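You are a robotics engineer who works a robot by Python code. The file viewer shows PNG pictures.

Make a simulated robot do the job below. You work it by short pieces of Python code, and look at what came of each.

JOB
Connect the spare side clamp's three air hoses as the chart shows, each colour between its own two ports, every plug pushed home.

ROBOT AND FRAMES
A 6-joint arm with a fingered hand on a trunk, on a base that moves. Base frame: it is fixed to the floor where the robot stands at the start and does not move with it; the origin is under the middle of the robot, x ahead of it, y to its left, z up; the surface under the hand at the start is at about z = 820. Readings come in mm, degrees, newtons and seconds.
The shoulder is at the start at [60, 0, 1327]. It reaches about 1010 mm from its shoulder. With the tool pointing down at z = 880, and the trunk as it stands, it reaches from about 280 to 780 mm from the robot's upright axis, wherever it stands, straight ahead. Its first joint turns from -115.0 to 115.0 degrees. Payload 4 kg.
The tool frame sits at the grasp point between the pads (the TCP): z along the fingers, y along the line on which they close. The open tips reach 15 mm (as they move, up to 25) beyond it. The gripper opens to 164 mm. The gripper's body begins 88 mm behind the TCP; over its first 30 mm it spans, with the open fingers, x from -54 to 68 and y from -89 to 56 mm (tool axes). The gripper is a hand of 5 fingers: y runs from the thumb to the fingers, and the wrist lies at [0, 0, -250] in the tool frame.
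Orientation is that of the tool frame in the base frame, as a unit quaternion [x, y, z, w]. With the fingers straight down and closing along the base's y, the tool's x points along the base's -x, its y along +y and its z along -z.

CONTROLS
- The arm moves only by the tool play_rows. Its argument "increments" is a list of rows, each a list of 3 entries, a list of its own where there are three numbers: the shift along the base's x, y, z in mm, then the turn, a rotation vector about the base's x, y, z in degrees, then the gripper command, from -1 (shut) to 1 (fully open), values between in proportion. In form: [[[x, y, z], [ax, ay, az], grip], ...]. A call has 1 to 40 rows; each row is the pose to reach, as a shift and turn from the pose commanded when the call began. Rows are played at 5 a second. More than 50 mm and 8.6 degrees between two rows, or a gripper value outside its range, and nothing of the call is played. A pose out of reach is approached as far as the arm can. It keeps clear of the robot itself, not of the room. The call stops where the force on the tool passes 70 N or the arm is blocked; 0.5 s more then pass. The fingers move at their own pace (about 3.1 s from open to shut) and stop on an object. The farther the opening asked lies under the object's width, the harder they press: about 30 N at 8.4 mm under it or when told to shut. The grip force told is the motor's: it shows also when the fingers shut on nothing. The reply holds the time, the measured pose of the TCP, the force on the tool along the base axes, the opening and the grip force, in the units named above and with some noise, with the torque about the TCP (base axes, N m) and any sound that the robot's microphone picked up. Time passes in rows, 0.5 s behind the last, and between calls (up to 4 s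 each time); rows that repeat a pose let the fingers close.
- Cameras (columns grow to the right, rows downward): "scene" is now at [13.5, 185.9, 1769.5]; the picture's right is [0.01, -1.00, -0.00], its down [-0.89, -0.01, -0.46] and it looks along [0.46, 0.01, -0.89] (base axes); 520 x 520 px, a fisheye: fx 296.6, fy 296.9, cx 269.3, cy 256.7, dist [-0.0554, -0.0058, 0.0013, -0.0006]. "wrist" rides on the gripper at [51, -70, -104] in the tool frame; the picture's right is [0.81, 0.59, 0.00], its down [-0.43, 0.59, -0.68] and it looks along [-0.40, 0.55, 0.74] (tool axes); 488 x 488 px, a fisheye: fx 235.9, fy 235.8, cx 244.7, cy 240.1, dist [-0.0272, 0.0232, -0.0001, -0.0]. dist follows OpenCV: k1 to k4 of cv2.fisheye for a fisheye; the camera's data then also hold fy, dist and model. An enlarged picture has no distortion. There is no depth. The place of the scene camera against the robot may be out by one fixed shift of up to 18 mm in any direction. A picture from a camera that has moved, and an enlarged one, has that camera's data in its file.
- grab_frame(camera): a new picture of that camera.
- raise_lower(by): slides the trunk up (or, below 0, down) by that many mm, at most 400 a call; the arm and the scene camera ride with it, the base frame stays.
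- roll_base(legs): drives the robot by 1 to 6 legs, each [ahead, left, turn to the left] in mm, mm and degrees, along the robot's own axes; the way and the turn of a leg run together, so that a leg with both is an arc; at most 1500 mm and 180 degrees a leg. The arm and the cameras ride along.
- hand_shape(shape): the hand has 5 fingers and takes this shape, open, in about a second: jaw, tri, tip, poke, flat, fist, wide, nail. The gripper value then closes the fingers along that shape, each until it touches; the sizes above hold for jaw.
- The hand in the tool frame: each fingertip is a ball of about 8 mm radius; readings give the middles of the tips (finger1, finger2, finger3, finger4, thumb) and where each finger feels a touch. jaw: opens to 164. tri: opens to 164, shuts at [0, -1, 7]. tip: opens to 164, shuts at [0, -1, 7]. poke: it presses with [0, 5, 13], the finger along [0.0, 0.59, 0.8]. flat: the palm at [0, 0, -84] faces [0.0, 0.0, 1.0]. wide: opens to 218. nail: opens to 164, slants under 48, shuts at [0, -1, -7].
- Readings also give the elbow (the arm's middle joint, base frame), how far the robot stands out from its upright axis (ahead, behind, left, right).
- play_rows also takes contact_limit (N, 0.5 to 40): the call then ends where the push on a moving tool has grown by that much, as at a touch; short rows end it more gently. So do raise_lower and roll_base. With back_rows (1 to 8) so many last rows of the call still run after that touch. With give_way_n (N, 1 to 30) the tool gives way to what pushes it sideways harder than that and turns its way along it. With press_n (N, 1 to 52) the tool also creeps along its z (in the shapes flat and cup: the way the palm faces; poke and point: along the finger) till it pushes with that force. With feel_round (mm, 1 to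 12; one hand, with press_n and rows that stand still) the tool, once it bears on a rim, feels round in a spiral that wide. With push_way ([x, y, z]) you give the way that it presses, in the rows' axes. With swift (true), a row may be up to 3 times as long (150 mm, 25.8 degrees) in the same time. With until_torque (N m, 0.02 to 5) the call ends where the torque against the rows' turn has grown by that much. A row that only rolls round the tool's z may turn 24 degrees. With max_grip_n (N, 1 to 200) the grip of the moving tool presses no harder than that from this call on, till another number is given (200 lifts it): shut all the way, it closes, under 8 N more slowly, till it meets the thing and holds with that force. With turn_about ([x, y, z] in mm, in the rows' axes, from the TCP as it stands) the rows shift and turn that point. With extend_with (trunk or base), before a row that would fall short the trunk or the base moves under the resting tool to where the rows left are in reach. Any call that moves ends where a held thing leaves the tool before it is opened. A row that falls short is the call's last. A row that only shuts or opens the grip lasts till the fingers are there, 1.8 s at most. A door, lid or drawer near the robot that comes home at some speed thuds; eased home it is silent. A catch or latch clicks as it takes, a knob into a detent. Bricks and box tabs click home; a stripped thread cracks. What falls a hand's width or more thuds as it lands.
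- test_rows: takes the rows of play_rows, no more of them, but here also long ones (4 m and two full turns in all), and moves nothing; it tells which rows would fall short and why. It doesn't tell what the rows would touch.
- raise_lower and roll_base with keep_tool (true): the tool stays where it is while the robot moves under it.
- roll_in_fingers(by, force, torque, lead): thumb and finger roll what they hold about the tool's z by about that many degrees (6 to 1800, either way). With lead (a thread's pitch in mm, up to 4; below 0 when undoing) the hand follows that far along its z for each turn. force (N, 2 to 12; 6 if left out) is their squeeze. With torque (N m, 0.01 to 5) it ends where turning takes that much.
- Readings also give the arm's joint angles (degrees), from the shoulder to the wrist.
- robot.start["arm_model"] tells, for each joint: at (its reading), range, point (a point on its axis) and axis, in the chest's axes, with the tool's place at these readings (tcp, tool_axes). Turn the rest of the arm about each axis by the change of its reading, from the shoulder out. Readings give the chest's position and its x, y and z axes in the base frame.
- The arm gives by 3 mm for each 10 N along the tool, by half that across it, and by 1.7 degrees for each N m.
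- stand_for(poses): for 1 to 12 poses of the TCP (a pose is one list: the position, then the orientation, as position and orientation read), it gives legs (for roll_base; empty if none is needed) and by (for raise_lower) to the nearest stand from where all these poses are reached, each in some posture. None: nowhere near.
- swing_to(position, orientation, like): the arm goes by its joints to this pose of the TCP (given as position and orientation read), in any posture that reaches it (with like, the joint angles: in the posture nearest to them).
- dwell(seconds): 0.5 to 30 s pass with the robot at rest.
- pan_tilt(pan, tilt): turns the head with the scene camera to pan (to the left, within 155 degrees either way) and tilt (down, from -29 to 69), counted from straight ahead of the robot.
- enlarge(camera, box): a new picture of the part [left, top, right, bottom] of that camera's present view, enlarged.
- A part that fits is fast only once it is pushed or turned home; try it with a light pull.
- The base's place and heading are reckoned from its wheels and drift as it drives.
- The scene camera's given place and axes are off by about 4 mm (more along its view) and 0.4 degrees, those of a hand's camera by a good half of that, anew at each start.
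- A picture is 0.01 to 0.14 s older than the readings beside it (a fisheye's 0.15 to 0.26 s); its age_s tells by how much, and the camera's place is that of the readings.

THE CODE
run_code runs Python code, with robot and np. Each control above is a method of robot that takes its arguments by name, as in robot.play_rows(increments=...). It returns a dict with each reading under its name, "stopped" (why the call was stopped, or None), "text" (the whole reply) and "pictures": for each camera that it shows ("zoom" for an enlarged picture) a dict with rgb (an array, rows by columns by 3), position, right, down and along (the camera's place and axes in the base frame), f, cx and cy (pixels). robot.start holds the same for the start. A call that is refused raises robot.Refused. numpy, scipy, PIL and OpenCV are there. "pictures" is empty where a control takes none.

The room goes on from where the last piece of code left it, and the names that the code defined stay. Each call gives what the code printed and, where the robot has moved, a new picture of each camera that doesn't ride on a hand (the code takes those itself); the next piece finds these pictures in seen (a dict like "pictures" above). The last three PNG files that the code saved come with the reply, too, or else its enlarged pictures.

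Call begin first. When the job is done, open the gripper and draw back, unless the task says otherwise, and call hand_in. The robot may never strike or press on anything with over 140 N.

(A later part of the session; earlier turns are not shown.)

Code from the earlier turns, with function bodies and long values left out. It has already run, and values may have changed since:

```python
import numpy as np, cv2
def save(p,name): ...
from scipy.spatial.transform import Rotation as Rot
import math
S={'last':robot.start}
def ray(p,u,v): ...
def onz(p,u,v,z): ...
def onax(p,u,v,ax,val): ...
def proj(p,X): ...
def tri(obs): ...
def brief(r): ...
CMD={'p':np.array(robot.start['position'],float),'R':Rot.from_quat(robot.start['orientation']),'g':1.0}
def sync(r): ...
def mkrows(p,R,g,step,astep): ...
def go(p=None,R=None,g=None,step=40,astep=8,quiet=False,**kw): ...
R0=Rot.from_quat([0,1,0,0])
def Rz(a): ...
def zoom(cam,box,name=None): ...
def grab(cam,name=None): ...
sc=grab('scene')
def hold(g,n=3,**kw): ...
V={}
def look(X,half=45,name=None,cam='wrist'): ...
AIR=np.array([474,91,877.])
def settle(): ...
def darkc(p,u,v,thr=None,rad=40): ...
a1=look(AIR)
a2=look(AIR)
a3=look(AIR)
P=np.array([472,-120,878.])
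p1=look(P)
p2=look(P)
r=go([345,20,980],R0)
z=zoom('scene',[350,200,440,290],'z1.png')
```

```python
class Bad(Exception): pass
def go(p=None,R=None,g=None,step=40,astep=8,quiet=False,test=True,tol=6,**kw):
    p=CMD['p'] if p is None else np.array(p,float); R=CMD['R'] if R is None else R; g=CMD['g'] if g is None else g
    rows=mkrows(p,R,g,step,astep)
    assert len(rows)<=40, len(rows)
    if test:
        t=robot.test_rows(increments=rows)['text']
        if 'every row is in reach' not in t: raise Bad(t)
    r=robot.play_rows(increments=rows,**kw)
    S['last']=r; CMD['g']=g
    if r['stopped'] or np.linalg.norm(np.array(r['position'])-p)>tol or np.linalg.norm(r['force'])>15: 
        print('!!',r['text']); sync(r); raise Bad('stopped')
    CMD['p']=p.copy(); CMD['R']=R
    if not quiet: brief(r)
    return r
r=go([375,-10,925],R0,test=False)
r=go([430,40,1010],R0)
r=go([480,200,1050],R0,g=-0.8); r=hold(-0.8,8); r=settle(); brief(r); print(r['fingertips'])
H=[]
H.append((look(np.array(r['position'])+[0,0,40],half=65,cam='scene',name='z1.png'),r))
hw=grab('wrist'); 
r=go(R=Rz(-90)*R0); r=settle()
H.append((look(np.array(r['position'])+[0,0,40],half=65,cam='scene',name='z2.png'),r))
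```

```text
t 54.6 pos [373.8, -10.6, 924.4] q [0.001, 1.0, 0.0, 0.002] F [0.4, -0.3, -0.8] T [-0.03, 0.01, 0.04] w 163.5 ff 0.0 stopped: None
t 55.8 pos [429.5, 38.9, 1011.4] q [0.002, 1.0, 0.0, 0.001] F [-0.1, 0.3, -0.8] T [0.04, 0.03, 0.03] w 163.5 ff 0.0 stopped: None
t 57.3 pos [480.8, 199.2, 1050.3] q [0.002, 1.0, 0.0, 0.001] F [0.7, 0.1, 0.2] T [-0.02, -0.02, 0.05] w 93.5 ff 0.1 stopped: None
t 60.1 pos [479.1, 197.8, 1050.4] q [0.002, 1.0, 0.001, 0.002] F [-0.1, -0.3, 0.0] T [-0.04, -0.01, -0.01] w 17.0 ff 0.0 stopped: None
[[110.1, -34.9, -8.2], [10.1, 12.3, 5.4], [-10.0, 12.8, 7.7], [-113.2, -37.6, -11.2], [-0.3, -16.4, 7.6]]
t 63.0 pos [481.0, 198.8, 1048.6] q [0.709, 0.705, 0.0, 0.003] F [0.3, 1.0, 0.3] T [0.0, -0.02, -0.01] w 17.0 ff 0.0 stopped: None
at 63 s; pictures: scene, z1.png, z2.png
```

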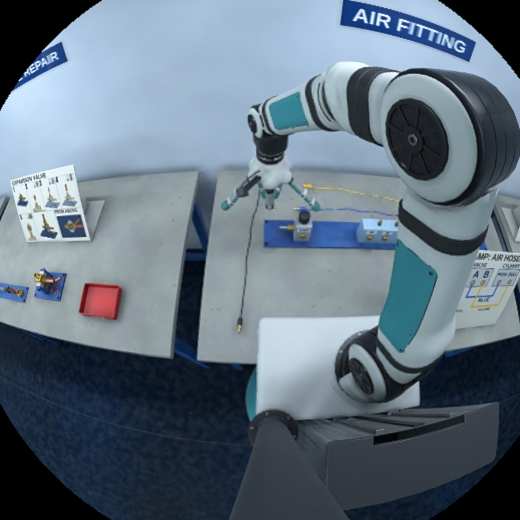

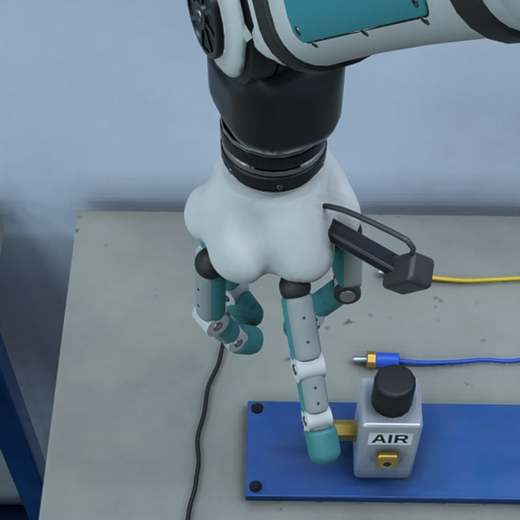

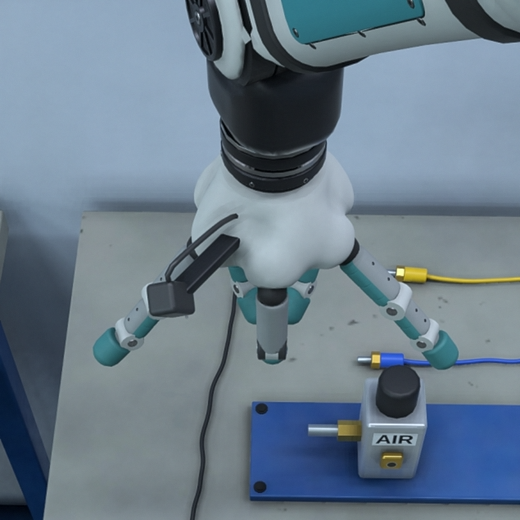

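```python
def T(r): return np.array(r['position'],float), Rot.from_quat(r['orientation'])
def fingerpt(h,u,v,ang,off):
    p,r=h; t,R=T(r); o,d=ray(p,u-off[0],v-off[1]); o=R.inv().apply(o-t); d=R.inv().apply(d)
    n=np.array([-math.sin(math.radians(ang)),math.cos(math.radians(ang)),0]); s=-(o@n)/(d@n); X=o+s*d
    return X.round(1), round(math.hypot(X[0],X[1]),1)
t,R=T(H[1][1]); ft=H[1][1]['fingertips']
print(proj(H[1][0],t+R.apply(ft[0])),(108,349),proj(H[1][0],t+R.apply(ft[3])),(442,352))
t,R=T(H[0][1]); ft=H[0][1]['fingertips']
print(proj(H[0][0],t+R.apply(ft[0])),(324,447),proj(H[0][0],t+R.apply(ft[1])),(247,339))
t,R=T(H[1][1]); ft=H[1][1]['fingertips']
off=np.array([442,352])-proj(H[1][0],t+R.apply(ft[3]))
for uv in [(350,250),(398,303),(428,338)]: print('f4',fingerpt(H[1],*uv,198,off))
print('thumb',fingerpt(H[0],347,294,270,off))
for uv in [(207,263),(209,320),(229,334),(247,339)]: print('f2',fingerpt(H[0],*uv,54,off))
```

```text
[100.10180071 354.09736774] (108, 349) [432.55144971 358.73555647] (442, 352)
[312.58132745 453.8162211 ] (324, 447) [243.28534541 338.94554887] (247, 339)
f4 (array([-47.9, -15.6, -84.7]), 50.4)
f4 (array([-80.7, -26.2, -47.6]), 84.9)
f4 (array([-102.9,  -33.4,  -20.8]), 108.2)
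thumb (array([  0. , -51.2, -24.8]), 51.2)
f2 (array([ 27.8,  38.3, -85.6]), 47.3)
f2 (array([ 28.9,  39.8, -31.6]), 49.2)
f2 (array([20.3, 27.9, -5.6]), 34.5)
f2 (array([11.8, 16.3, 10.9]), 20.1)
at 63 s; pictures: none, as the robot has not moved
```

```python
def seg(a,b,r,n=6):
    a=np.array(a,float);b=np.array(b,float); return [np.r_[a+(b-a)*t,r] for t in np.linspace(0,1,n)]
def handspheres(w):
    sp=[];names=[]
    for nm,ang in [('f2',54),('f3',126),('th',270)]:
        rt=(w/2+8) if nm=='th' else (w/2+8)*(1.0+0.25*max(0,(100-w))/84)
        rt=min(rt,91)
        u=np.array([math.cos(math.radians(ang)),math.sin(math.radians(ang)),0])
        k=np.array([48,-85.]); tp=np.array([rt,7.]); L1=55;L2=48
        d=np.linalg.norm(tp-k); d=min(d,L1+L2-.01); a=(L1**2-L2**2+d*d)/(2*d); h=math.sqrt(max(L1**2-a*a,0)); e=(tp-k)/np.linalg.norm(tp-k); m=k+a*e+h*np.array([e[1],-e[0]])
        f=lambda q:u*q[0]+np.array([0,0,q[1]])
        s=seg(f(k),f(m),9.5,8)+seg(f(m),f(tp),8.5,8); sp+=s; names+=[nm]*len(s)
    for nm,sx in [('f1',1),('f4',-1)]:
        s=seg([sx*46,-15,-85],[sx*112,-36.5,-10],9.5,14); sp+=s; names+=[nm]*len(s)
    s=seg([0,0,-135],[0,0,-140],58,2)+seg([0,0,-170],[0,0,-270],48,5); sp+=s; names+=['palm']*len(s)
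    s=seg([55,-76,-114],[30,-40,-135],20,4); sp+=s; names+=['cam']*len(s)
    return np.array(sp),names
BOX={'table':[100,800,-820,392,700,820],'plate':[463,568,-610,214,810,832],
 'reg':[482,530,68,114,820,915],'knob':[491,527,74,110,900,943],'sup':[496,520,114,172,860,892],
 'valve':[480,522,-260,-90,820,914],'m1':[495,509,-153,-139,900,933],'m2':[495,509,-212,-198,900,933],'sol':[482,521,-316,-258,850,905],
 'cyl':[482,548,-600,-362,820,918],'cbase':[170,372,-630,-208,810,826],'wall':[805,900,-2000,2000,0,3000]}
OFF=np.zeros(3)
def clear(p,R,w,skip=()):
    sp,names=handspheres(w); X=R.apply(sp[:,:3])+p-OFF; rr=sp[:,3]; out=[]
    for n,b in BOX.items():
        if n in skip: continue
        lo=np.array(b[0::2]);hi=np.array(b[1::2]); q=np.maximum(lo-X,X-hi)
        d=np.linalg.norm(np.maximum(q,0),axis=1)+np.minimum(q.max(1),0)-rr; i=d.argmin(); out.append((round(float(d[i]),1),n,names[i]))
    d=np.min(np.linalg.norm(X[:,None]-CH[None],axis=2),axis=1)-rr-4; i=d.argmin(); out.append((round(float(d[i]),1),'chart',names[i]))
    return sorted(out)
CH=np.array([[180+(322-180)*t,y,822+(1092-822)*t] for t in np.linspace(0,1,30) for y in np.linspace(-630,-208,40)])
def pathclear(p,R,g,skip=()):
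    dp=np.array(p,float)-CMD['p']; rv=(R*CMD['R'].inv()).as_rotvec()
    n=int(max(2,np.linalg.norm(dp)/8,np.linalg.norm(rv)/0.05)); best=(999,)
    ws={round((CMD['g']+1)*82),round((g+1)*82)}
    for t in np.linspace(0,1,n+1)[1:]:
        for w in ws:
            c=clear(CMD['p']+dp*t,Rot.from_rotvec(rv*t)*CMD['R'],w,skip)[0]
            if c[0]<best[0]: best=c+(round(t,2),)
    return best
def mv(p=None,R=None,g=None,margin=8,skip=(),**kw):
    p=CMD['p'] if p is None else np.array(p,float); R=CMD['R'] if R is None else R; g=CMD['g'] if g is None else g
    c=pathclear(p,R,g,skip)
    if c[0]<margin: raise Bad('clearance %s'%(c,))
    if not kw.get('quiet'): print('clr',c,end=' ')
    return go(p,R,g,**kw)
print(handspheres(16)[0][[7,15,39,47]].round(0))
r=mv([600,230,1000],R0,g=-0.45)
print(robot.test_rows(increments=mkrows([735,228,827],R0,-0.45,40,8))['text'])
r=mv([700,230,900],R0,margin=-30,skip=()) if clear(np.array([700,230,900.]),R0,45,('wall',))[0][0]>10 and False else None
V['e']=grab('wrist','w.png')
zs=look([742,229,828],half=35,cam='scene',name='z1.png')
```

```text
[[ 30.  41. -30.  10.]
 [ 12.  16.   7.   8.]
 [ -0. -47. -30.  10.]
 [ -0. -16.   7.   8.]]
clr (83.5, 'wall', 'f4', np.float64(1.0)) t 66.3 pos [599.3, 227.1, 998.8] q [0.002, 1.0, 0.0, 0.001] F [-0.7, -0.4, 0.8] T [-0.01, 0.02, 0.0] w 45.7 ff 0.1 stopped: None
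every row is in reach
fingertips at the last pose, as now bent (base frame): [[625.0, 193.0, 834.0], [717.0, 253.0, 821.0], [753.0, 252.0, 821.0], [848.0, 190.0, 837.0], [735.0, 197.0, 820.0]]
at 66 s; pictures: scene, w.png, z1.png
```

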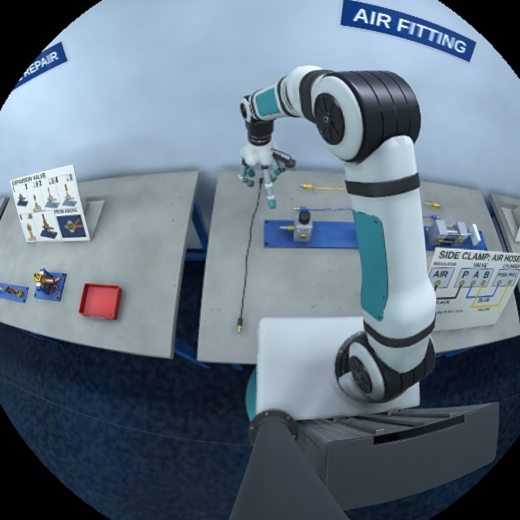

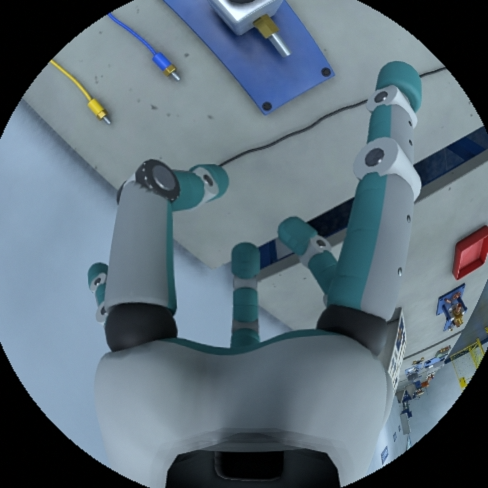

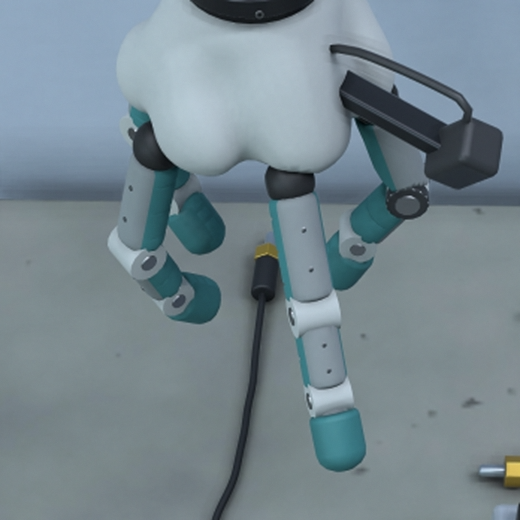

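```python
s2=grab('scene')
def corner(p,u,v):
    g=cv2.cvtColor(p['rgb'],cv2.COLOR_RGB2GRAY).astype(np.float32)
    c=cv2.cornerSubPix(g,np.array([[[u,v]]],np.float32),(3,3),(-1,-1),(3,30,0.01))[0,0]; return p,float(c[0]),float(c[1])
for a,b in [((334,59),(340,24)),((459,89),(470,61)),((464,70),(475,39)),((77,90),(66,61)),((222,192),(217,169)),((203,192),(198,171))]:
    A=corner(sc,*a);B=corner(s2,*b); print(A[1:],B[1:],tri([A,B]))
print(onz(s2,217,169,820),onz(zs,100,201,820))
save(cv2.resize(V['e']['rgb'][200:400,150:350],None,fx=3,fy=3,interpolation=cv2.INTER_CUBIC),'z1.png')
zz=zoom('scene',[160,130,260,230],'z2.png')
```

```text
(333.50830078125, 61.27214431762695) (339.86517333984375, 24.04840850830078) (array([ 815.8526365 ,   14.05810046, 1423.74473227]), [0.71, 0.71])
(456.5149230957031, 89.48917388916016) (468.8909606933594, 61.67158508300781) (array([ 823.03932994, -425.39781545, 1419.56849583]), [0.05, 0.05])
(464.2842102050781, 70.26366424560547) (475.0, 39.0) (array([ 769.12920281, -382.60667904, 1525.90206366]), [2.88, 2.88])
(77.17145538330078, 88.75222778320312) (67.20893859863281, 60.40621566772461) (array([ 834.30176934,  858.75683669, 1418.87400177]), [0.06, 0.06])
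(224.1707763671875, 190.43028259277344) (217.0, 169.0) (array([763.08116206, 381.54514844, 872.7239962 ]), [7.39, 7.39])
(202.80018615722656, 192.71713256835938) (198.01895141601562, 171.5251007080078) (array([797.78317158, 475.94482553, 823.37084973]), [0.46, 0.46])
[811.25016704 401.96295948 820.        ] [801.48299864 322.19649907 820.        ]
at 66 s; pictures: z1.png, z2.png
```

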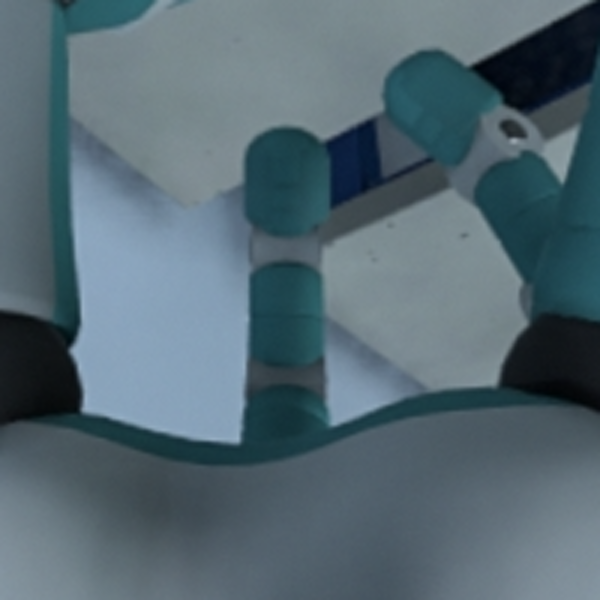

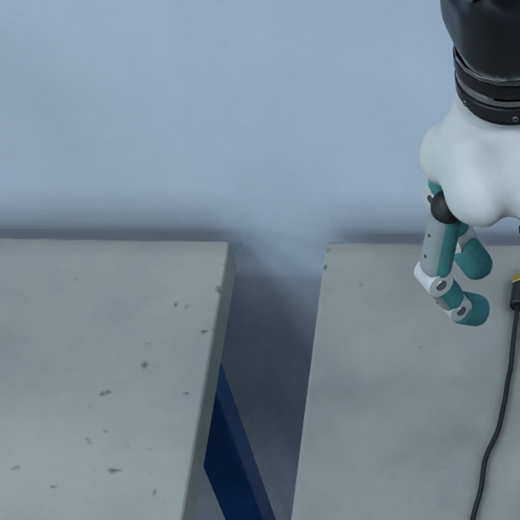

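```python
BOX['wall'][0]=815
r=robot.raise_lower(by=130); sync(r); CMD['R']=R0
r=mv([420,300,1050],Rz(-90)*R0)
r=mv([260,280,930],Rz(-179)*R0)
settle(); V['f']=grab('wrist','w.png')
N=np.array([215,272,828.])
n1=look(N,name='z1.png')
n0=look(N,half=43,cam='scene',name='z2.png')
```

```text
clr (101.4, 'wall', 'f4', np.float64(0.03)) t 71.2 pos [420.2, 301.5, 1051.9] q [0.709, 0.705, 0.002, 0.004] F [0.1, 0.3, 1.0] T [-0.03, -0.03, 0.02] w 45.7 ff 0.0 stopped: None
clr (94.5, 'table', 'f2', np.float64(1.0)) t 74.3 pos [259.8, 282.4, 933.0] q [1.0, 0.007, -0.002, 0.003] F [0.3, 0.4, 0.1] T [0.02, 0.02, 0.0] w 45.9 ff 0.0 stopped: None
at 75 s; pictures: scene, w.png, z1.png, z2.png
```

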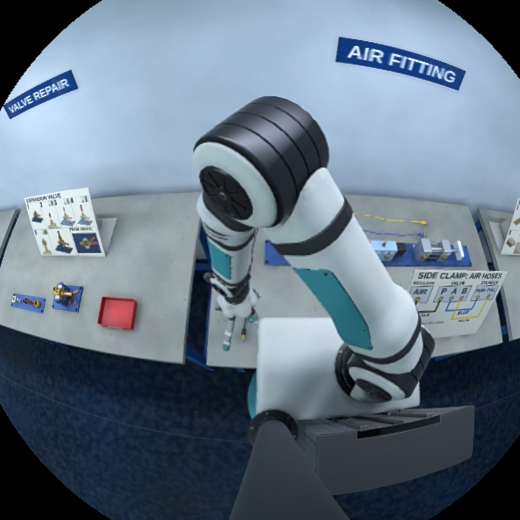

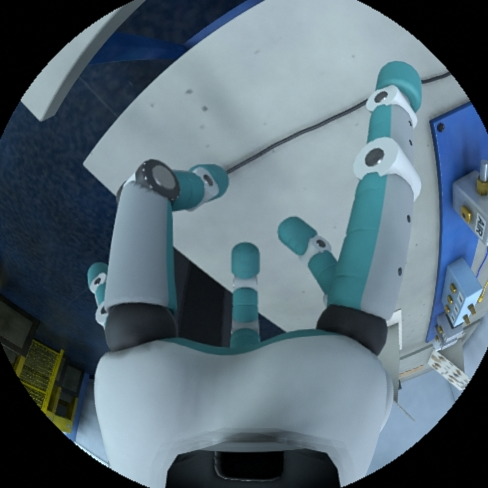

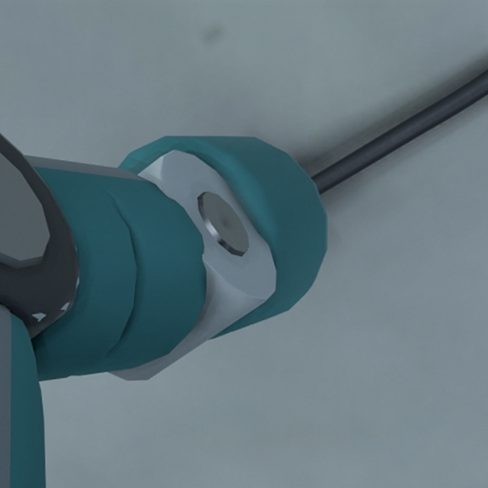

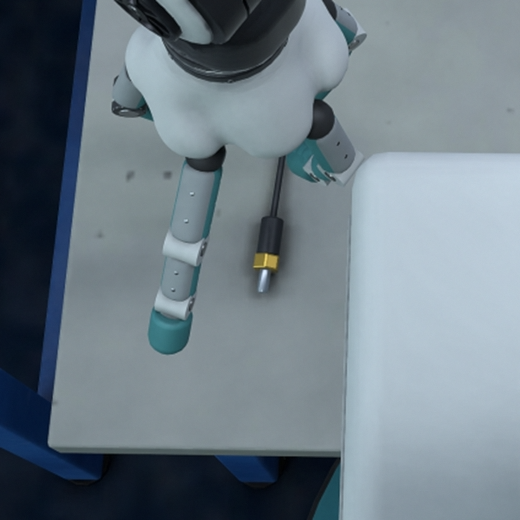

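```python
r=mv([190,300,900]); settle(); n1=look(N,half=41,name='z1.png')
r=mv([225,275,860]); settle(); n2=look(N,half=41,name='z2.png'); w=grab('wrist','w.png')
```

```text
clr (64.5, 'table', 'f2', np.float64(1.0)) t 75.6 pos [186.5, 299.7, 903.3] q [1.0, 0.008, -0.001, 0.003] F [0.2, 0.6, 1.2] T [-0.02, 0.03, 0.03] w 45.9 ff 0.0 stopped: None
clr (24.5, 'table', 'f2', np.float64(1.0)) t 77.0 pos [223.6, 277.2, 859.6] q [1.0, 0.007, -0.001, 0.003] F [-0.7, -0.1, -0.4] T [-0.02, -0.02, 0.04] w 45.9 ff 0.0 stopped: None
at 78 s; pictures: scene, z1.png, z2.png, w.png
```

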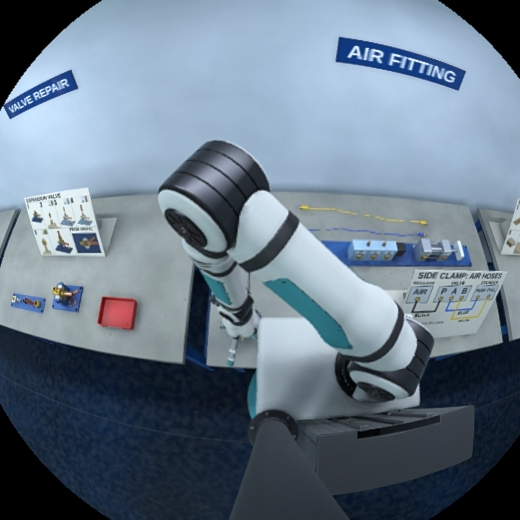

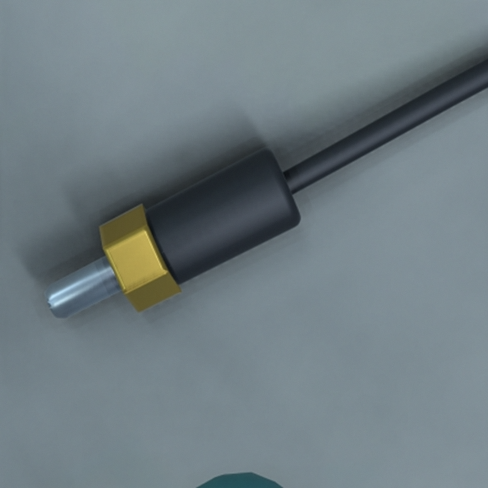

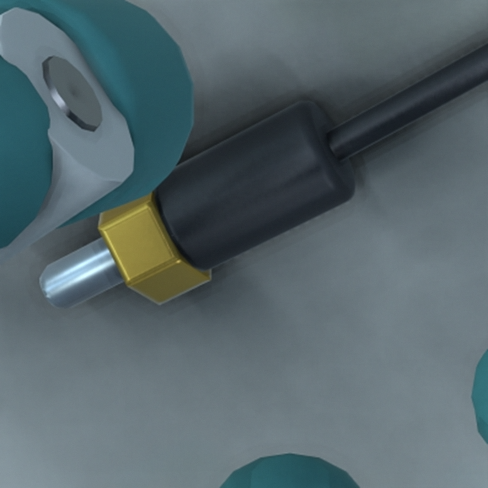

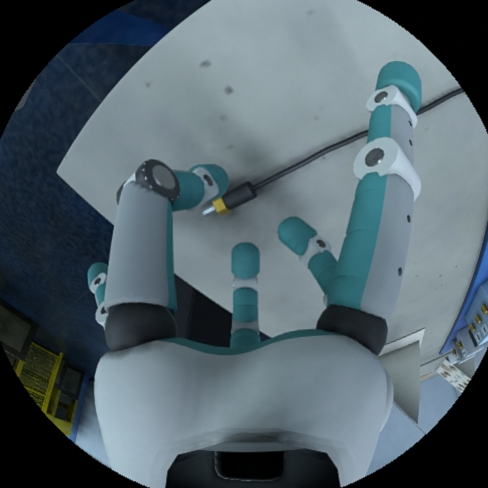

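```python
np.set_printoptions(precision=1,suppress=True)
tip,e1=tri([(n1,55,305),(n2,51,288)]); tail,e2=tri([(n1,287,183),(n2,331,146)])
print(tip,e1,tail,e2,np.linalg.norm(tip-tail))
print('hex',tri([(n1,125,292),(n2,126,281)]),tri([(n1,168,272),(n2,181,257)]),tri([(n1,104,249),(n2,99,228)]),tri([(n1,146,226),(n2,151,201)]))
for z in [827,828]:
    print(z,onz(n1,55,305,z),onz(n1,287,183,z),onz(n2,51,288,z),onz(n2,331,146,z))
# sleeve width
def wid(p,a,b,X):
    o,d1=ray(p,*a);_,d2=ray(p,*b); return np.linalg.norm(X-o)*math.acos(d1@d2)
print(wid(n1,(212,175),(246,252),(tip+2*tail)/3),wid(n2,(237,133),(281,235),(tip+2*tail)/3),wid(n1,(80,269),(95,303),tip),wid(n1,(380,113),(391,137),tail))
print('scene',onz(n0,262,291,tail[2]),onz(n0,273,220,tail[2]))
```

```text
[186.1 277.9 818.9] [0.14, 0.14] [229.  274.3 818.5] [0.11, 0.11] 43.056638486115624
hex (array([198.9, 276.6, 825.8]), [0.09, 0.09]) (array([206.4, 274.9, 824.6]), [0.01, 0.01]) (array([199.2, 283. , 821.5]), [0.11, 0.11]) (array([206.8, 282.1, 820.8]), [0.19, 0.19])
827 [188.3 281.8 827. ] [229.4 278.8 827. ] [191.  281.9 827. ] [231.6 278.4 827. ]
828 [188.6 282.3 828. ] [229.4 279.3 828. ] [191.6 282.4 828. ] [231.9 279.  828. ]
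13.734620501396659 13.938445419346833 6.3624921016991625 4.090564295517494
scene [191.2 277.2 818.5] [232.4 273.  818.5]
at 78 s; pictures: none, as the robot has not moved
```

```python
def touch(d,lim=3,step=3,g=None,**kw):
    d=np.array(d,float); n=min(40,max(1,int(math.ceil(np.linalg.norm(d)/step)))); g=CMD['g'] if g is None else g
    rows=[[list(map(float,d*(i+1)/n)),[0,0,0],float(g)] for i in range(n)]
    r=robot.play_rows(increments=rows,contact_limit=lim,**kw); S['last']=r; CMD['g']=g
    if r['stopped']: sync(r)
    else: CMD['p']=CMD['p']+d
    brief(r); return r
r=mv([221,277,845],Rz(-184.5)*R0)
r=touch([0,0,-25],lim=3,step=1.5); print(r['text'])
```

```text
clr (9.5, 'table', 'f2', np.float64(1.0)) t 78.1 pos [220.7, 277.7, 846.7] q [0.999, -0.041, -0.002, 0.005] F [-0.5, 0.8, 0.0] T [0.01, -0.01, 0.02] w 45.9 ff 0.1 stopped: None
t 80.6 pos [219.6, 278.1, 836.1] q [0.999, -0.041, -0.002, 0.003] F [0.8, -0.2, 1.3] T [0.04, -0.01, 0.0] w 46.5 ff 0.1 stopped: stopped in row 10: the force on the tool changed by as much as was asked; the commanded pose now lies on the row's line, as far along as the tool got
time: 80.6
position: [219.6, 278.1, 836.1]
orientation: [0.999, -0.041, -0.002, 0.003]
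force: [0.8, -0.2, 1.3]
torque: [0.04, -0.01, 0.0]
gripper_width: 46.5
finger_force: 0.1
shape: tri
fingertips: [[110.1, -34.9, -8.2], [17.6, 25.8, 5.8], [-17.2, 25.8, 5.9], [-113.2, -37.6, -11.2], [-0.6, -30.2, 6.1]]
touch: [-, -, -, -, [1.4, -31.6, 15.3]]
joint angles: [-59.9, 55.8, 0.0, 128.9, -0.6, -4.4, 155.3]
elbow: [219.3, 271.4, 1492.6]
joints allow a turn about the tool's z of: [20.0, -330.0]
trunk travel left (down, up): [-855.0, 135.0]
robot x, y, heading: [-7.5, -2.2, -0.1]
stands out: [345.0, 308.0, 370.0, 308.0]
chest position: [0.3, 3.8, 1327.9]
chest axes: [[1.0, 0.0011, -0.0006], [-0.0011, 1.0, -0.0024], [0.0006, 0.0024, 1.0]]
head pan, tilt: [0.8, 62.8]
stops so far: 1, the hardest at 75 N
stopped in row 10: the force on the tool changed by as much as was asked; the commanded pose now lies on the row's line, as far along as the tool got
at 81 s; pictures: scene
```

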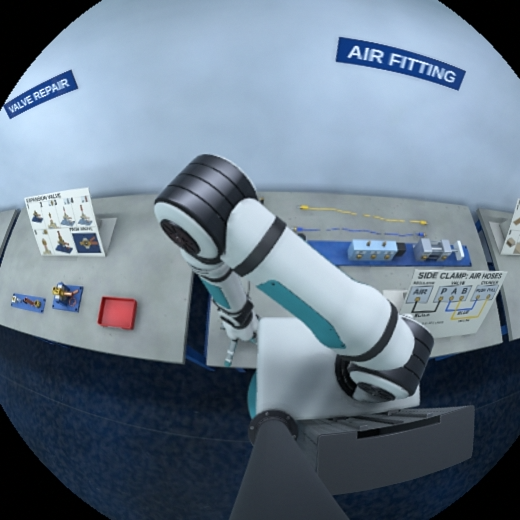

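```python
r=settle(); brief(r)
n3=look([212,278,828],half=55,name='z1.png'); w=grab('wrist')
t,R=T(r)
im=cv2.resize(w['rgb'],None,fx=2,fy=2,interpolation=cv2.INTER_CUBIC)
for f in r['fingertips']:
    X=t+R.apply(f); u=proj(w,X)*2+0.5; rad=2*235.9*8/np.linalg.norm(X-w['position'])
    cv2.circle(im,(int(u[0]),int(u[1])),int(rad),(255,0,0),1)
save(im,'w.png')
print(R.inv().apply(w['position']-t), np.array2string(R.inv().apply([w['right'],w['down'],w['along']]),precision=4))
```

```text
t 81.1 pos [219.6, 278.1, 836.1] q [0.999, -0.041, -0.002, 0.003] F [0.1, 0.5, 1.4] T [0.02, -0.02, 0.01] w 46.5 ff 0.0 stopped: None
[  52.   -70.5 -104.5] [[ 0.8092  0.5875 -0.0011]
 [-0.4323  0.5941 -0.6783]
 [-0.3978  0.5495  0.7347]]
at 81 s; pictures: scene, z1.png, w.png
```

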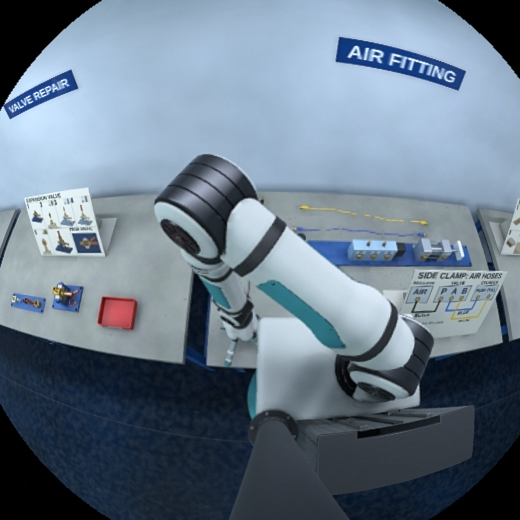

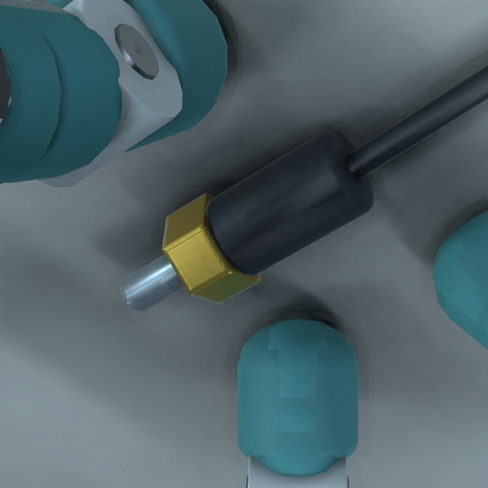

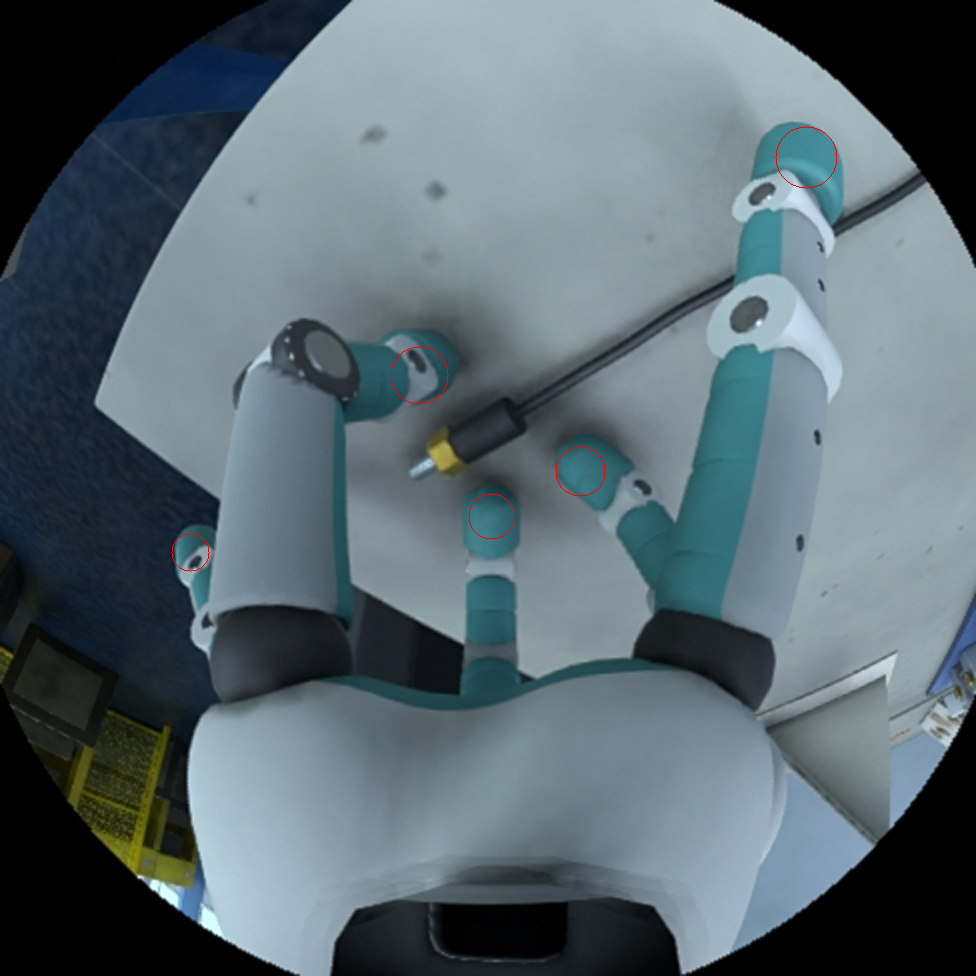

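```python
def intool(p,r,u,v,z=8):
    t,R=T(r); o,d=ray(p,u,v); o=R.inv().apply(o-t); d=R.inv().apply(d); return o+d*(z-o[2])/d[2]
a=intool(n3,r,133,294); b=intool(n3,r,356,165); print(a,b,np.linalg.norm(a-b),math.degrees(math.atan2(*(b-a)[1::-1])))
print(tri([(n1,55,305),(n2,51,288),(n3,133,294)]),tri([(n1,287,183),(n2,331,146),(n3,356,165)]))
print(tri([(n2,126,281),(n3,190,293)]),tri([(n1,125,292),(n3,190,293)]))
print(tri([(n0,273,220),(n3,356,165)]))
print(onz(n3,133,294,828),onz(n3,356,165,828))
```

```text
[-26.9  -3.2   8. ] [13.6 -2.9  8. ] 40.496100719608904 0.41690575702110294
(array([186.2, 278.2, 819.1]), [0.27, 0.1, 0.28]) (array([228.9, 273.7, 817.4]), [0.14, 0.26, 0.21])
(array([201.5, 279.3, 830.7]), [0.11, 0.11]) (array([199.2, 277.4, 827.5]), [0.05, 0.05])
(array([231.1, 273.9, 819.7]), [1.46, 1.46])
[192.9 283.3 828. ] [233.3 279.8 828. ]
at 81 s; pictures: none, as the robot has not moved
```

```python
def Ry(a): return Rot.from_euler('y',a,degrees=True)
def Rx(a): return Rot.from_euler('x',a,degrees=True)
print(Ry(-4).apply([0,0,1]), (R0*Ry(-4)).apply([0,0,1]))
Rg=Rz(-184.5)*R0*Ry(-4)
ex=(Rz(-184.5)*R0).apply([1,0,0])
p0=np.array([219.6,278.1,0])+ex*5.5+[0,0,841]
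r=go(p0,Rg,g=-0.6)
r=touch([0,0,-8],lim=2,step=1); print(r['text'].split('joint angles')[0])
```

```text
[-0.1  0.   1. ] [ 0.1  0.  -1. ]
Traceback (most recent call last):
  File "code23", line 8, in <module>
    r=go(p0,Rg,g=-0.6)
  File "code13", line 9, in go
    if 'every row is in reach' not in t: raise Bad(t)
                                         ^^^^^^^^^^^^
Bad: would fall short: row 1 (row 1: the arm can't take that pose from this posture; short by 6.0 mm and 3.0 degrees; another posture of the arm reaches the last pose; with extend_with the robot looks for a place from which the rows are in reach)
fingertips at the last pose, as now bent (base frame): [[339.0, 304.0, 842.0], [241.0, 251.0, 834.0], [206.0, 254.0, 836.0], [117.0, 323.0, 860.0], [228.0, 308.0, 835.0]]
at 81 s; pictures: scene
```

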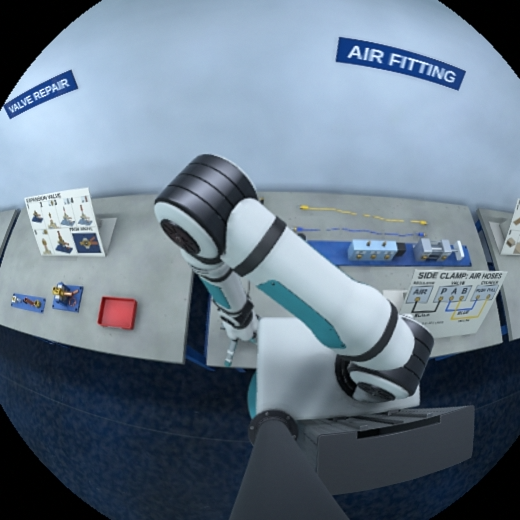

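```python
Rg=Rz(-184.5)*R0
r=go(p0-[0,0,2],Rg,g=-0.6)
r=touch([0,0,-6],lim=2,step=1)
r=go(CMD['p']+[0,0,0.7])
r=hold(-1,10,max_grip_n=6); print(r['text'].split('joint angles')[0])
g1=look([212,278,828],half=55,name='z1.png')
```

```text
t 81.8 pos [225.8, 277.0, 839.3] q [0.999, -0.041, 0.002, -0.001] F [0.2, 0.4, 0.8] T [-0.05, -0.01, 0.0] w 36.5 ff 9.2 stopped: None
t 83.3 pos [226.3, 277.4, 835.8] q [0.999, -0.041, 0.002, 0.0] F [0.2, 0.6, 0.6] T [-0.03, 0.02, -0.01] w 32.0 ff 0.0 stopped: stopped in row 5: the force on the tool changed by as much as was asked; the commanded pose now lies on the row's line, as far along as the tool got
t 84.2 pos [227.2, 276.2, 837.4] q [0.999, -0.041, 0.002, -0.001] F [0.7, 0.2, 1.0] T [0.01, 0.01, 0.01] w 32.0 ff 0.0 stopped: None
time: 87.3
position: [225.9, 277.3, 836.2]
orientation: [0.999, -0.041, 0.002, -0.001]
force: [0.2, 0.8, 1.6]
mean force: [0.05, 0.38, 1.55]
torque: [0.0, -0.01, 0.0]
gripper_width: 6.4
finger_force: 6.0
shape: tri
fingertips: [[100.9, -32.6, -0.2], [7.7, 8.8, 6.4], [-6.4, 10.4, 7.9], [-92.3, -29.9, 3.5], [0.2, -12.6, 7.7]]
touch: [-, [1.9, 6.0, 8.3], [-5.5, 5.3, 8.0], -, [-1.0, -9.0, 8.7]]
at 87 s; pictures: scene, z1.png
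```

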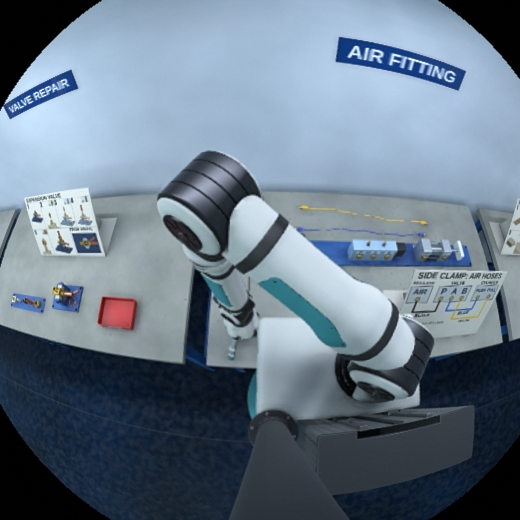

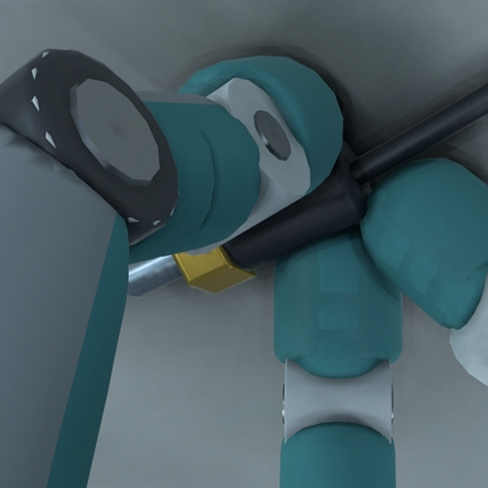

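```python
r=settle(); print(r['text'].split('joint angles')[0])
w=grab('wrist'); 
def overlay(w,r,name):
    t,R=T(r)
    im=cv2.resize(w['rgb'],None,fx=2,fy=2,interpolation=cv2.INTER_CUBIC)
    for f in r['fingertips']:
        X=t+R.apply(f); u=proj(w,X)*2+0.5; rad=2*235.9*8/np.linalg.norm(X-w['position'])
        cv2.circle(im,(int(u[0]),int(u[1])),int(rad),(255,0,0),1)
    save(im,name)
overlay(w,r,'w.png')
print(intool(g1,r,358,170),intool(g1,r,128,281),intool(g1,r,178,266))
```

```text
time: 87.8
position: [225.9, 277.3, 836.1]
orientation: [0.999, -0.041, 0.002, -0.001]
force: [-0.3, 0.4, 1.9]
mean force: [0.3, 0.47, 1.74]
torque: [0.03, 0.02, 0.01]
gripper_width: 7.0
finger_force: 3.7
shape: tri
fingertips: [[98.0, -31.8, 0.6], [7.0, 10.3, 7.3], [-6.4, 10.4, 7.9], [-93.4, -30.0, 2.9], [0.2, -12.6, 7.7]]
touch: [-, [1.3, 5.6, 8.1], [-5.8, 5.3, 7.1], -, [-1.4, -8.8, 7.7]]

[ 6.8 -2.2  8. ] [-33.7  -6.    8. ] [-25.5  -3.7   8. ]
at 88 s; pictures: scene, w.png
```

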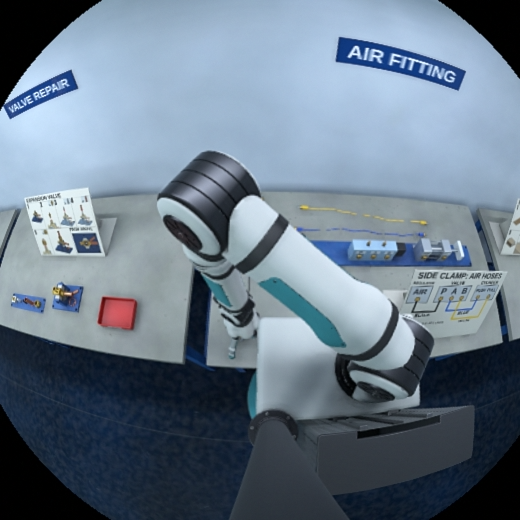

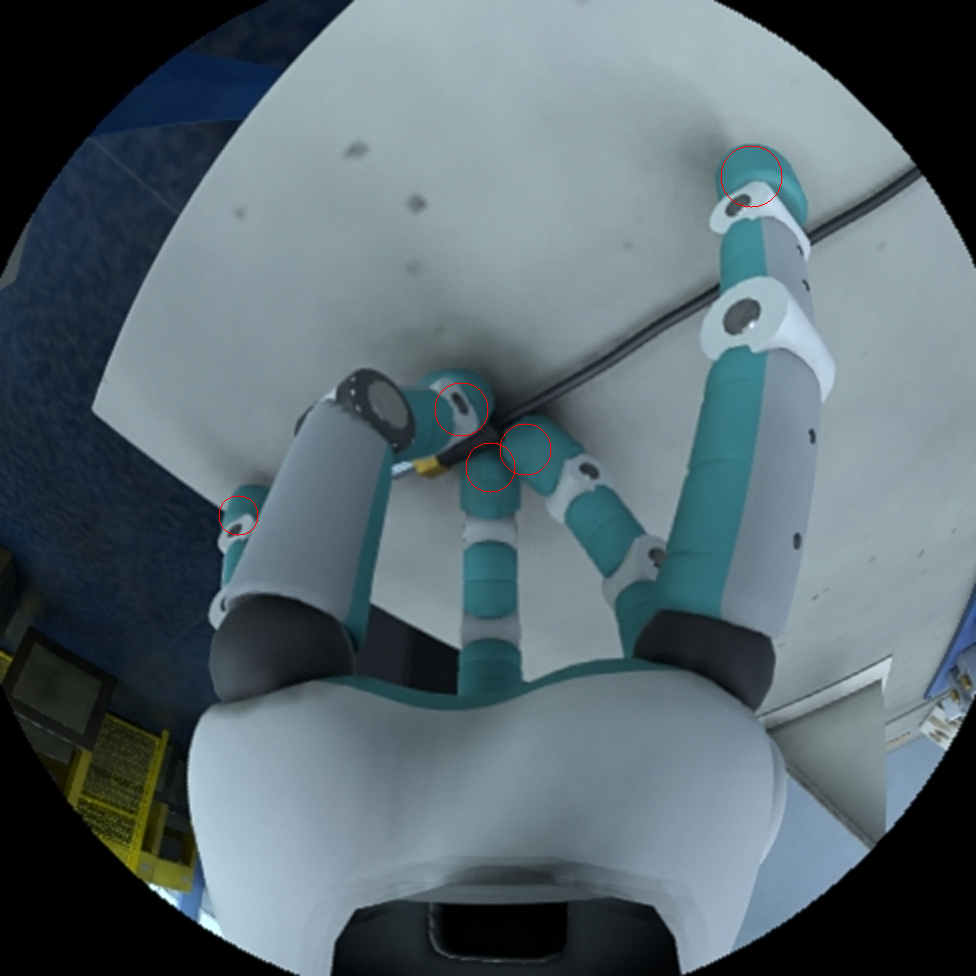

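```python
def st(r): print(r['text'].split('joint angles')[0].replace('\n',' | '))
r=hold(-1,5,max_grip_n=18); st(r)
r=go(CMD['p']+[0,0,25],step=5); r=settle(); st(r)
w=grab('wrist'); overlay(w,r,'w.png')
t,R=T(r); g2=look(t+R.apply([-14,-2,8]),half=50,name='z1.png')
```

```text
time: 89.1 | position: [225.9, 277.3, 836.0] | orientation: [0.999, -0.041, 0.002, -0.001] | force: [0.7, 0.0, 1.1] | mean force: [0.67, -0.01, 1.46] | torque: [-0.01, -0.03, -0.02] | gripper_width: 6.9 | finger_force: 12.0 | shape: tri | fingertips: [[88.4, -28.5, 4.7], [7.6, 9.3, 6.0], [-7.2, 9.9, 6.5], [-90.0, -28.7, 5.0], [0.2, -12.6, 7.7]] | touch: [-, [3.0, 4.3, 8.6], [-6.3, 4.7, 8.4], -, [-0.8, -8.1, 7.9]] | 
t 90.5 pos [227.2, 277.4, 862.3] q [0.999, -0.041, 0.002, -0.001] F [-0.7, -0.2, -1.1] T [-0.01, 0.03, 0.0] w 7.0 ff 12.5 stopped: None
time: 91.0 | position: [227.2, 277.4, 862.1] | orientation: [0.999, -0.041, 0.002, -0.001] | force: [0.4, 0.3, -0.4] | mean force: [0.34, 0.13, -0.35] | torque: [-0.04, 0.02, 0.01] | gripper_width: 7.0 | finger_force: 12.5 | shape: tri | fingertips: [[88.4, -28.5, 4.7], [6.3, 9.5, 6.4], [-7.0, 9.4, 6.9], [-88.5, -29.1, 4.9], [0.2, -12.6, 7.7]] | touch: [-, [3.0, 4.7, 7.8], [-5.7, 5.6, 8.8], -, [-1.3, -7.9, 8.1]] |
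at 91 s; pictures: scene, w.png, z1.png
```

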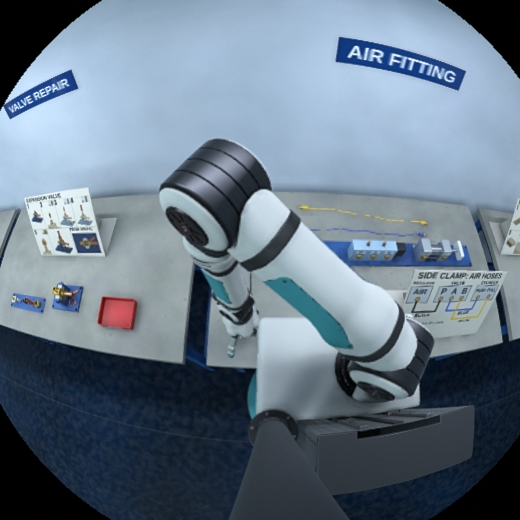

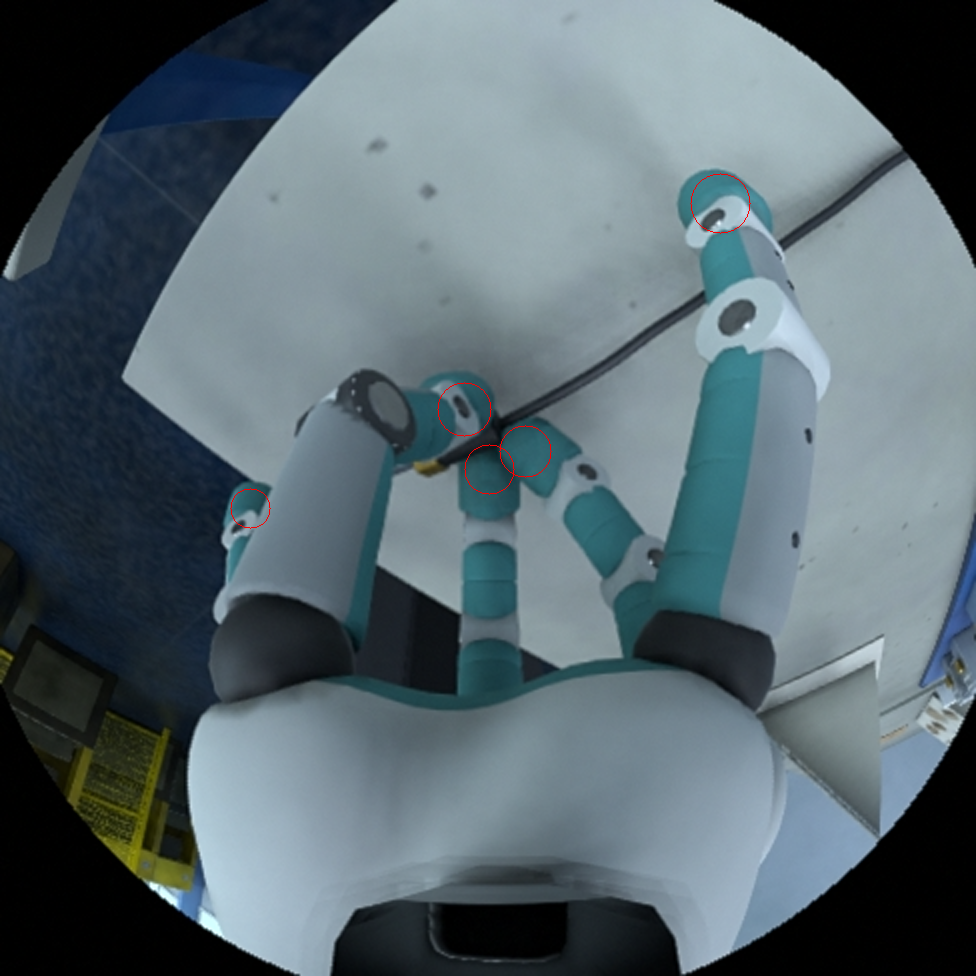

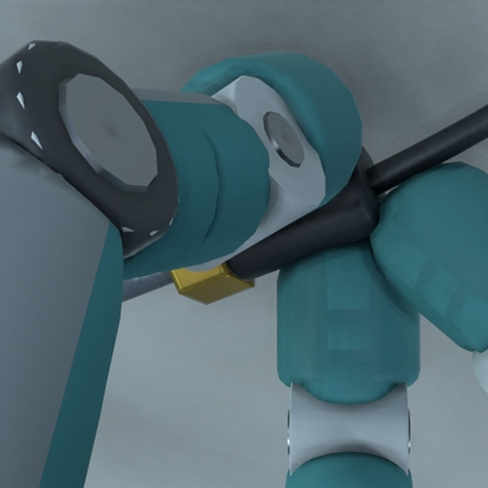

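```python
print(intool(g2,r,372,178),intool(g2,r,175,277),intool(g2,r,124,285))
r=go(CMD['p']-[0,0,24.5],step=5)
def ft(r): print('w',r['gripper_width'],'ff',r['finger_force'],r['fingertips'],'F',r['force'])
for g,m in [(-0.93,200),(-0.9,200),(-0.87,200),(-0.7,200),(-0.85,200),(-0.89,200),(-0.93,200),(-0.96,200),(-1,200)]:
    r=hold(g,6,max_grip_n=m); print(g,end=' '); ft(r)
r=hold(-0.6,5); ft(r)
```

```text
[ 5.4 -2.3  8. ] [-25.9  -4.6   8. ] [-32.6  -7.6   8. ]
t 92.4 pos [224.0, 276.7, 837.2] q [0.999, -0.041, 0.002, 0.0] F [0.4, 0.3, 0.7] T [-0.02, 0.0, -0.03] w 6.7 ff 13.0 stopped: None
-0.93 w 7.1 ff 0.1 [[112.2, -36.7, -11.4], [6.5, 10.3, 6.6], [-8.0, 11.1, 6.2], [-113.3, -37.1, -10.1], [-0.2, -12.9, 7.3]] F [-0.1, -0.4, 0.8]
-0.9 w 7.6 ff 0.0 [[112.2, -36.7, -11.4], [6.5, 10.3, 6.6], [-8.2, 10.5, 7.7], [-113.3, -37.1, -10.1], [-0.2, -12.9, 7.3]] F [0.2, 0.6, 0.7]
-0.87 w 10.1 ff 0.1 [[112.2, -36.7, -11.4], [8.0, 11.4, 7.0], [-6.7, 11.3, 6.6], [-113.3, -37.1, -10.1], [-0.4, -12.6, 5.5]] F [0.3, -0.9, 1.2]
-0.7 w 25.7 ff 0.1 [[112.2, -36.7, -11.4], [11.6, 15.7, 7.2], [-11.9, 16.1, 5.6], [-113.3, -37.1, -10.1], [0.3, -21.7, 6.0]] F [0.3, -0.2, 0.6]
-0.85 w 14.0 ff 5.0 [[105.7, -33.9, -4.6], [6.9, 8.0, 4.2], [-7.0, 10.0, 4.7], [-106.9, -35.2, -4.9], [-0.1, -9.5, 3.5]] F [0.5, 0.2, 5.4]
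-0.89 w 14.0 ff 5.3 [[105.9, -33.8, -4.8], [6.9, 8.0, 4.2], [-7.0, 10.0, 4.7], [-104.4, -33.8, -2.4], [-0.1, -9.5, 3.5]] F [-0.7, 0.3, 4.4]
-0.93 w 13.9 ff 5.4 [[103.6, -33.7, -4.0], [7.2, 8.3, 5.1], [-7.0, 10.0, 4.7], [-106.7, -35.5, -4.8], [-0.1, -9.5, 3.5]] F [-0.6, -0.9, 5.0]
-0.96 w 13.9 ff 5.2 [[103.6, -33.7, -4.0], [7.2, 8.3, 5.1], [-7.0, 10.0, 4.7], [-106.7, -35.5, -4.8], [-0.1, -9.5, 3.5]] F [0.8, 0.6, 3.9]
-1 w 12.6 ff 5.3 [[109.0, -36.0, -6.7], [7.2, 8.3, 5.1], [-7.0, 10.0, 4.7], [-106.7, -35.5, -4.8], [-0.1, -9.5, 3.5]] F [0.8, 0.4, 5.4]
w 33.2 ff 0.0 [[110.2, -36.0, -7.8], [13.6, 18.9, 6.1], [-14.1, 20.0, 6.5], [-111.9, -36.5, -10.5], [-0.2, -24.2, 5.3]] F [-0.2, 0.1, -0.2]
at 110 s; pictures: scene
```

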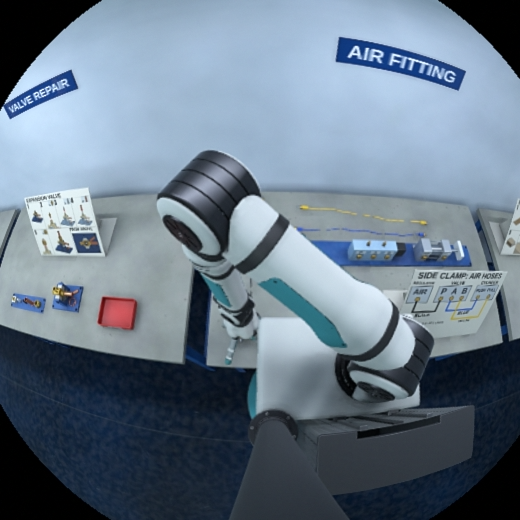

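```python
r=hold(-0.45,4); r=settle(); t,R=T(r)
g3=look(t+R.apply([-10,-2,8]),half=55,name='z1.png')
r=go(CMD['p']+[0,0,60])
r=mv([330,300,1000],Rz(-120)*R0)
r=mv([420,330,1050],Rz(-60)*R0)
settle()
sv=look([500,-175,890],half=43,cam='scene',name='z2.png')
sy=look([500,-450,890],half=43,cam='scene',name='z3.png')
```

```text
t 112.9 pos [226.0, 278.4, 897.8] q [0.999, -0.041, 0.001, -0.002] F [-0.2, -0.3, 0.7] T [0.01, 0.0, -0.02] w 46.0 ff 0.1 stopped: None
clr (66.1, 'table', 'f3', np.float64(0.05)) t 115.3 pos [328.9, 300.1, 1000.7] q [0.865, 0.501, -0.001, 0.002] F [-0.2, -0.4, 0.8] T [0.05, -0.01, -0.02] w 46.0 ff 0.0 stopped: None
clr (154.2, 'knob', 'f4', np.float64(0.95)) t 117.2 pos [418.8, 329.9, 1051.5] q [0.496, 0.868, -0.001, 0.001] F [-0.2, -0.1, 0.4] T [-0.03, -0.01, -0.01] w 46.0 ff 0.0 stopped: None
at 118 s; pictures: scene, z1.png, z2.png, z3.png
```

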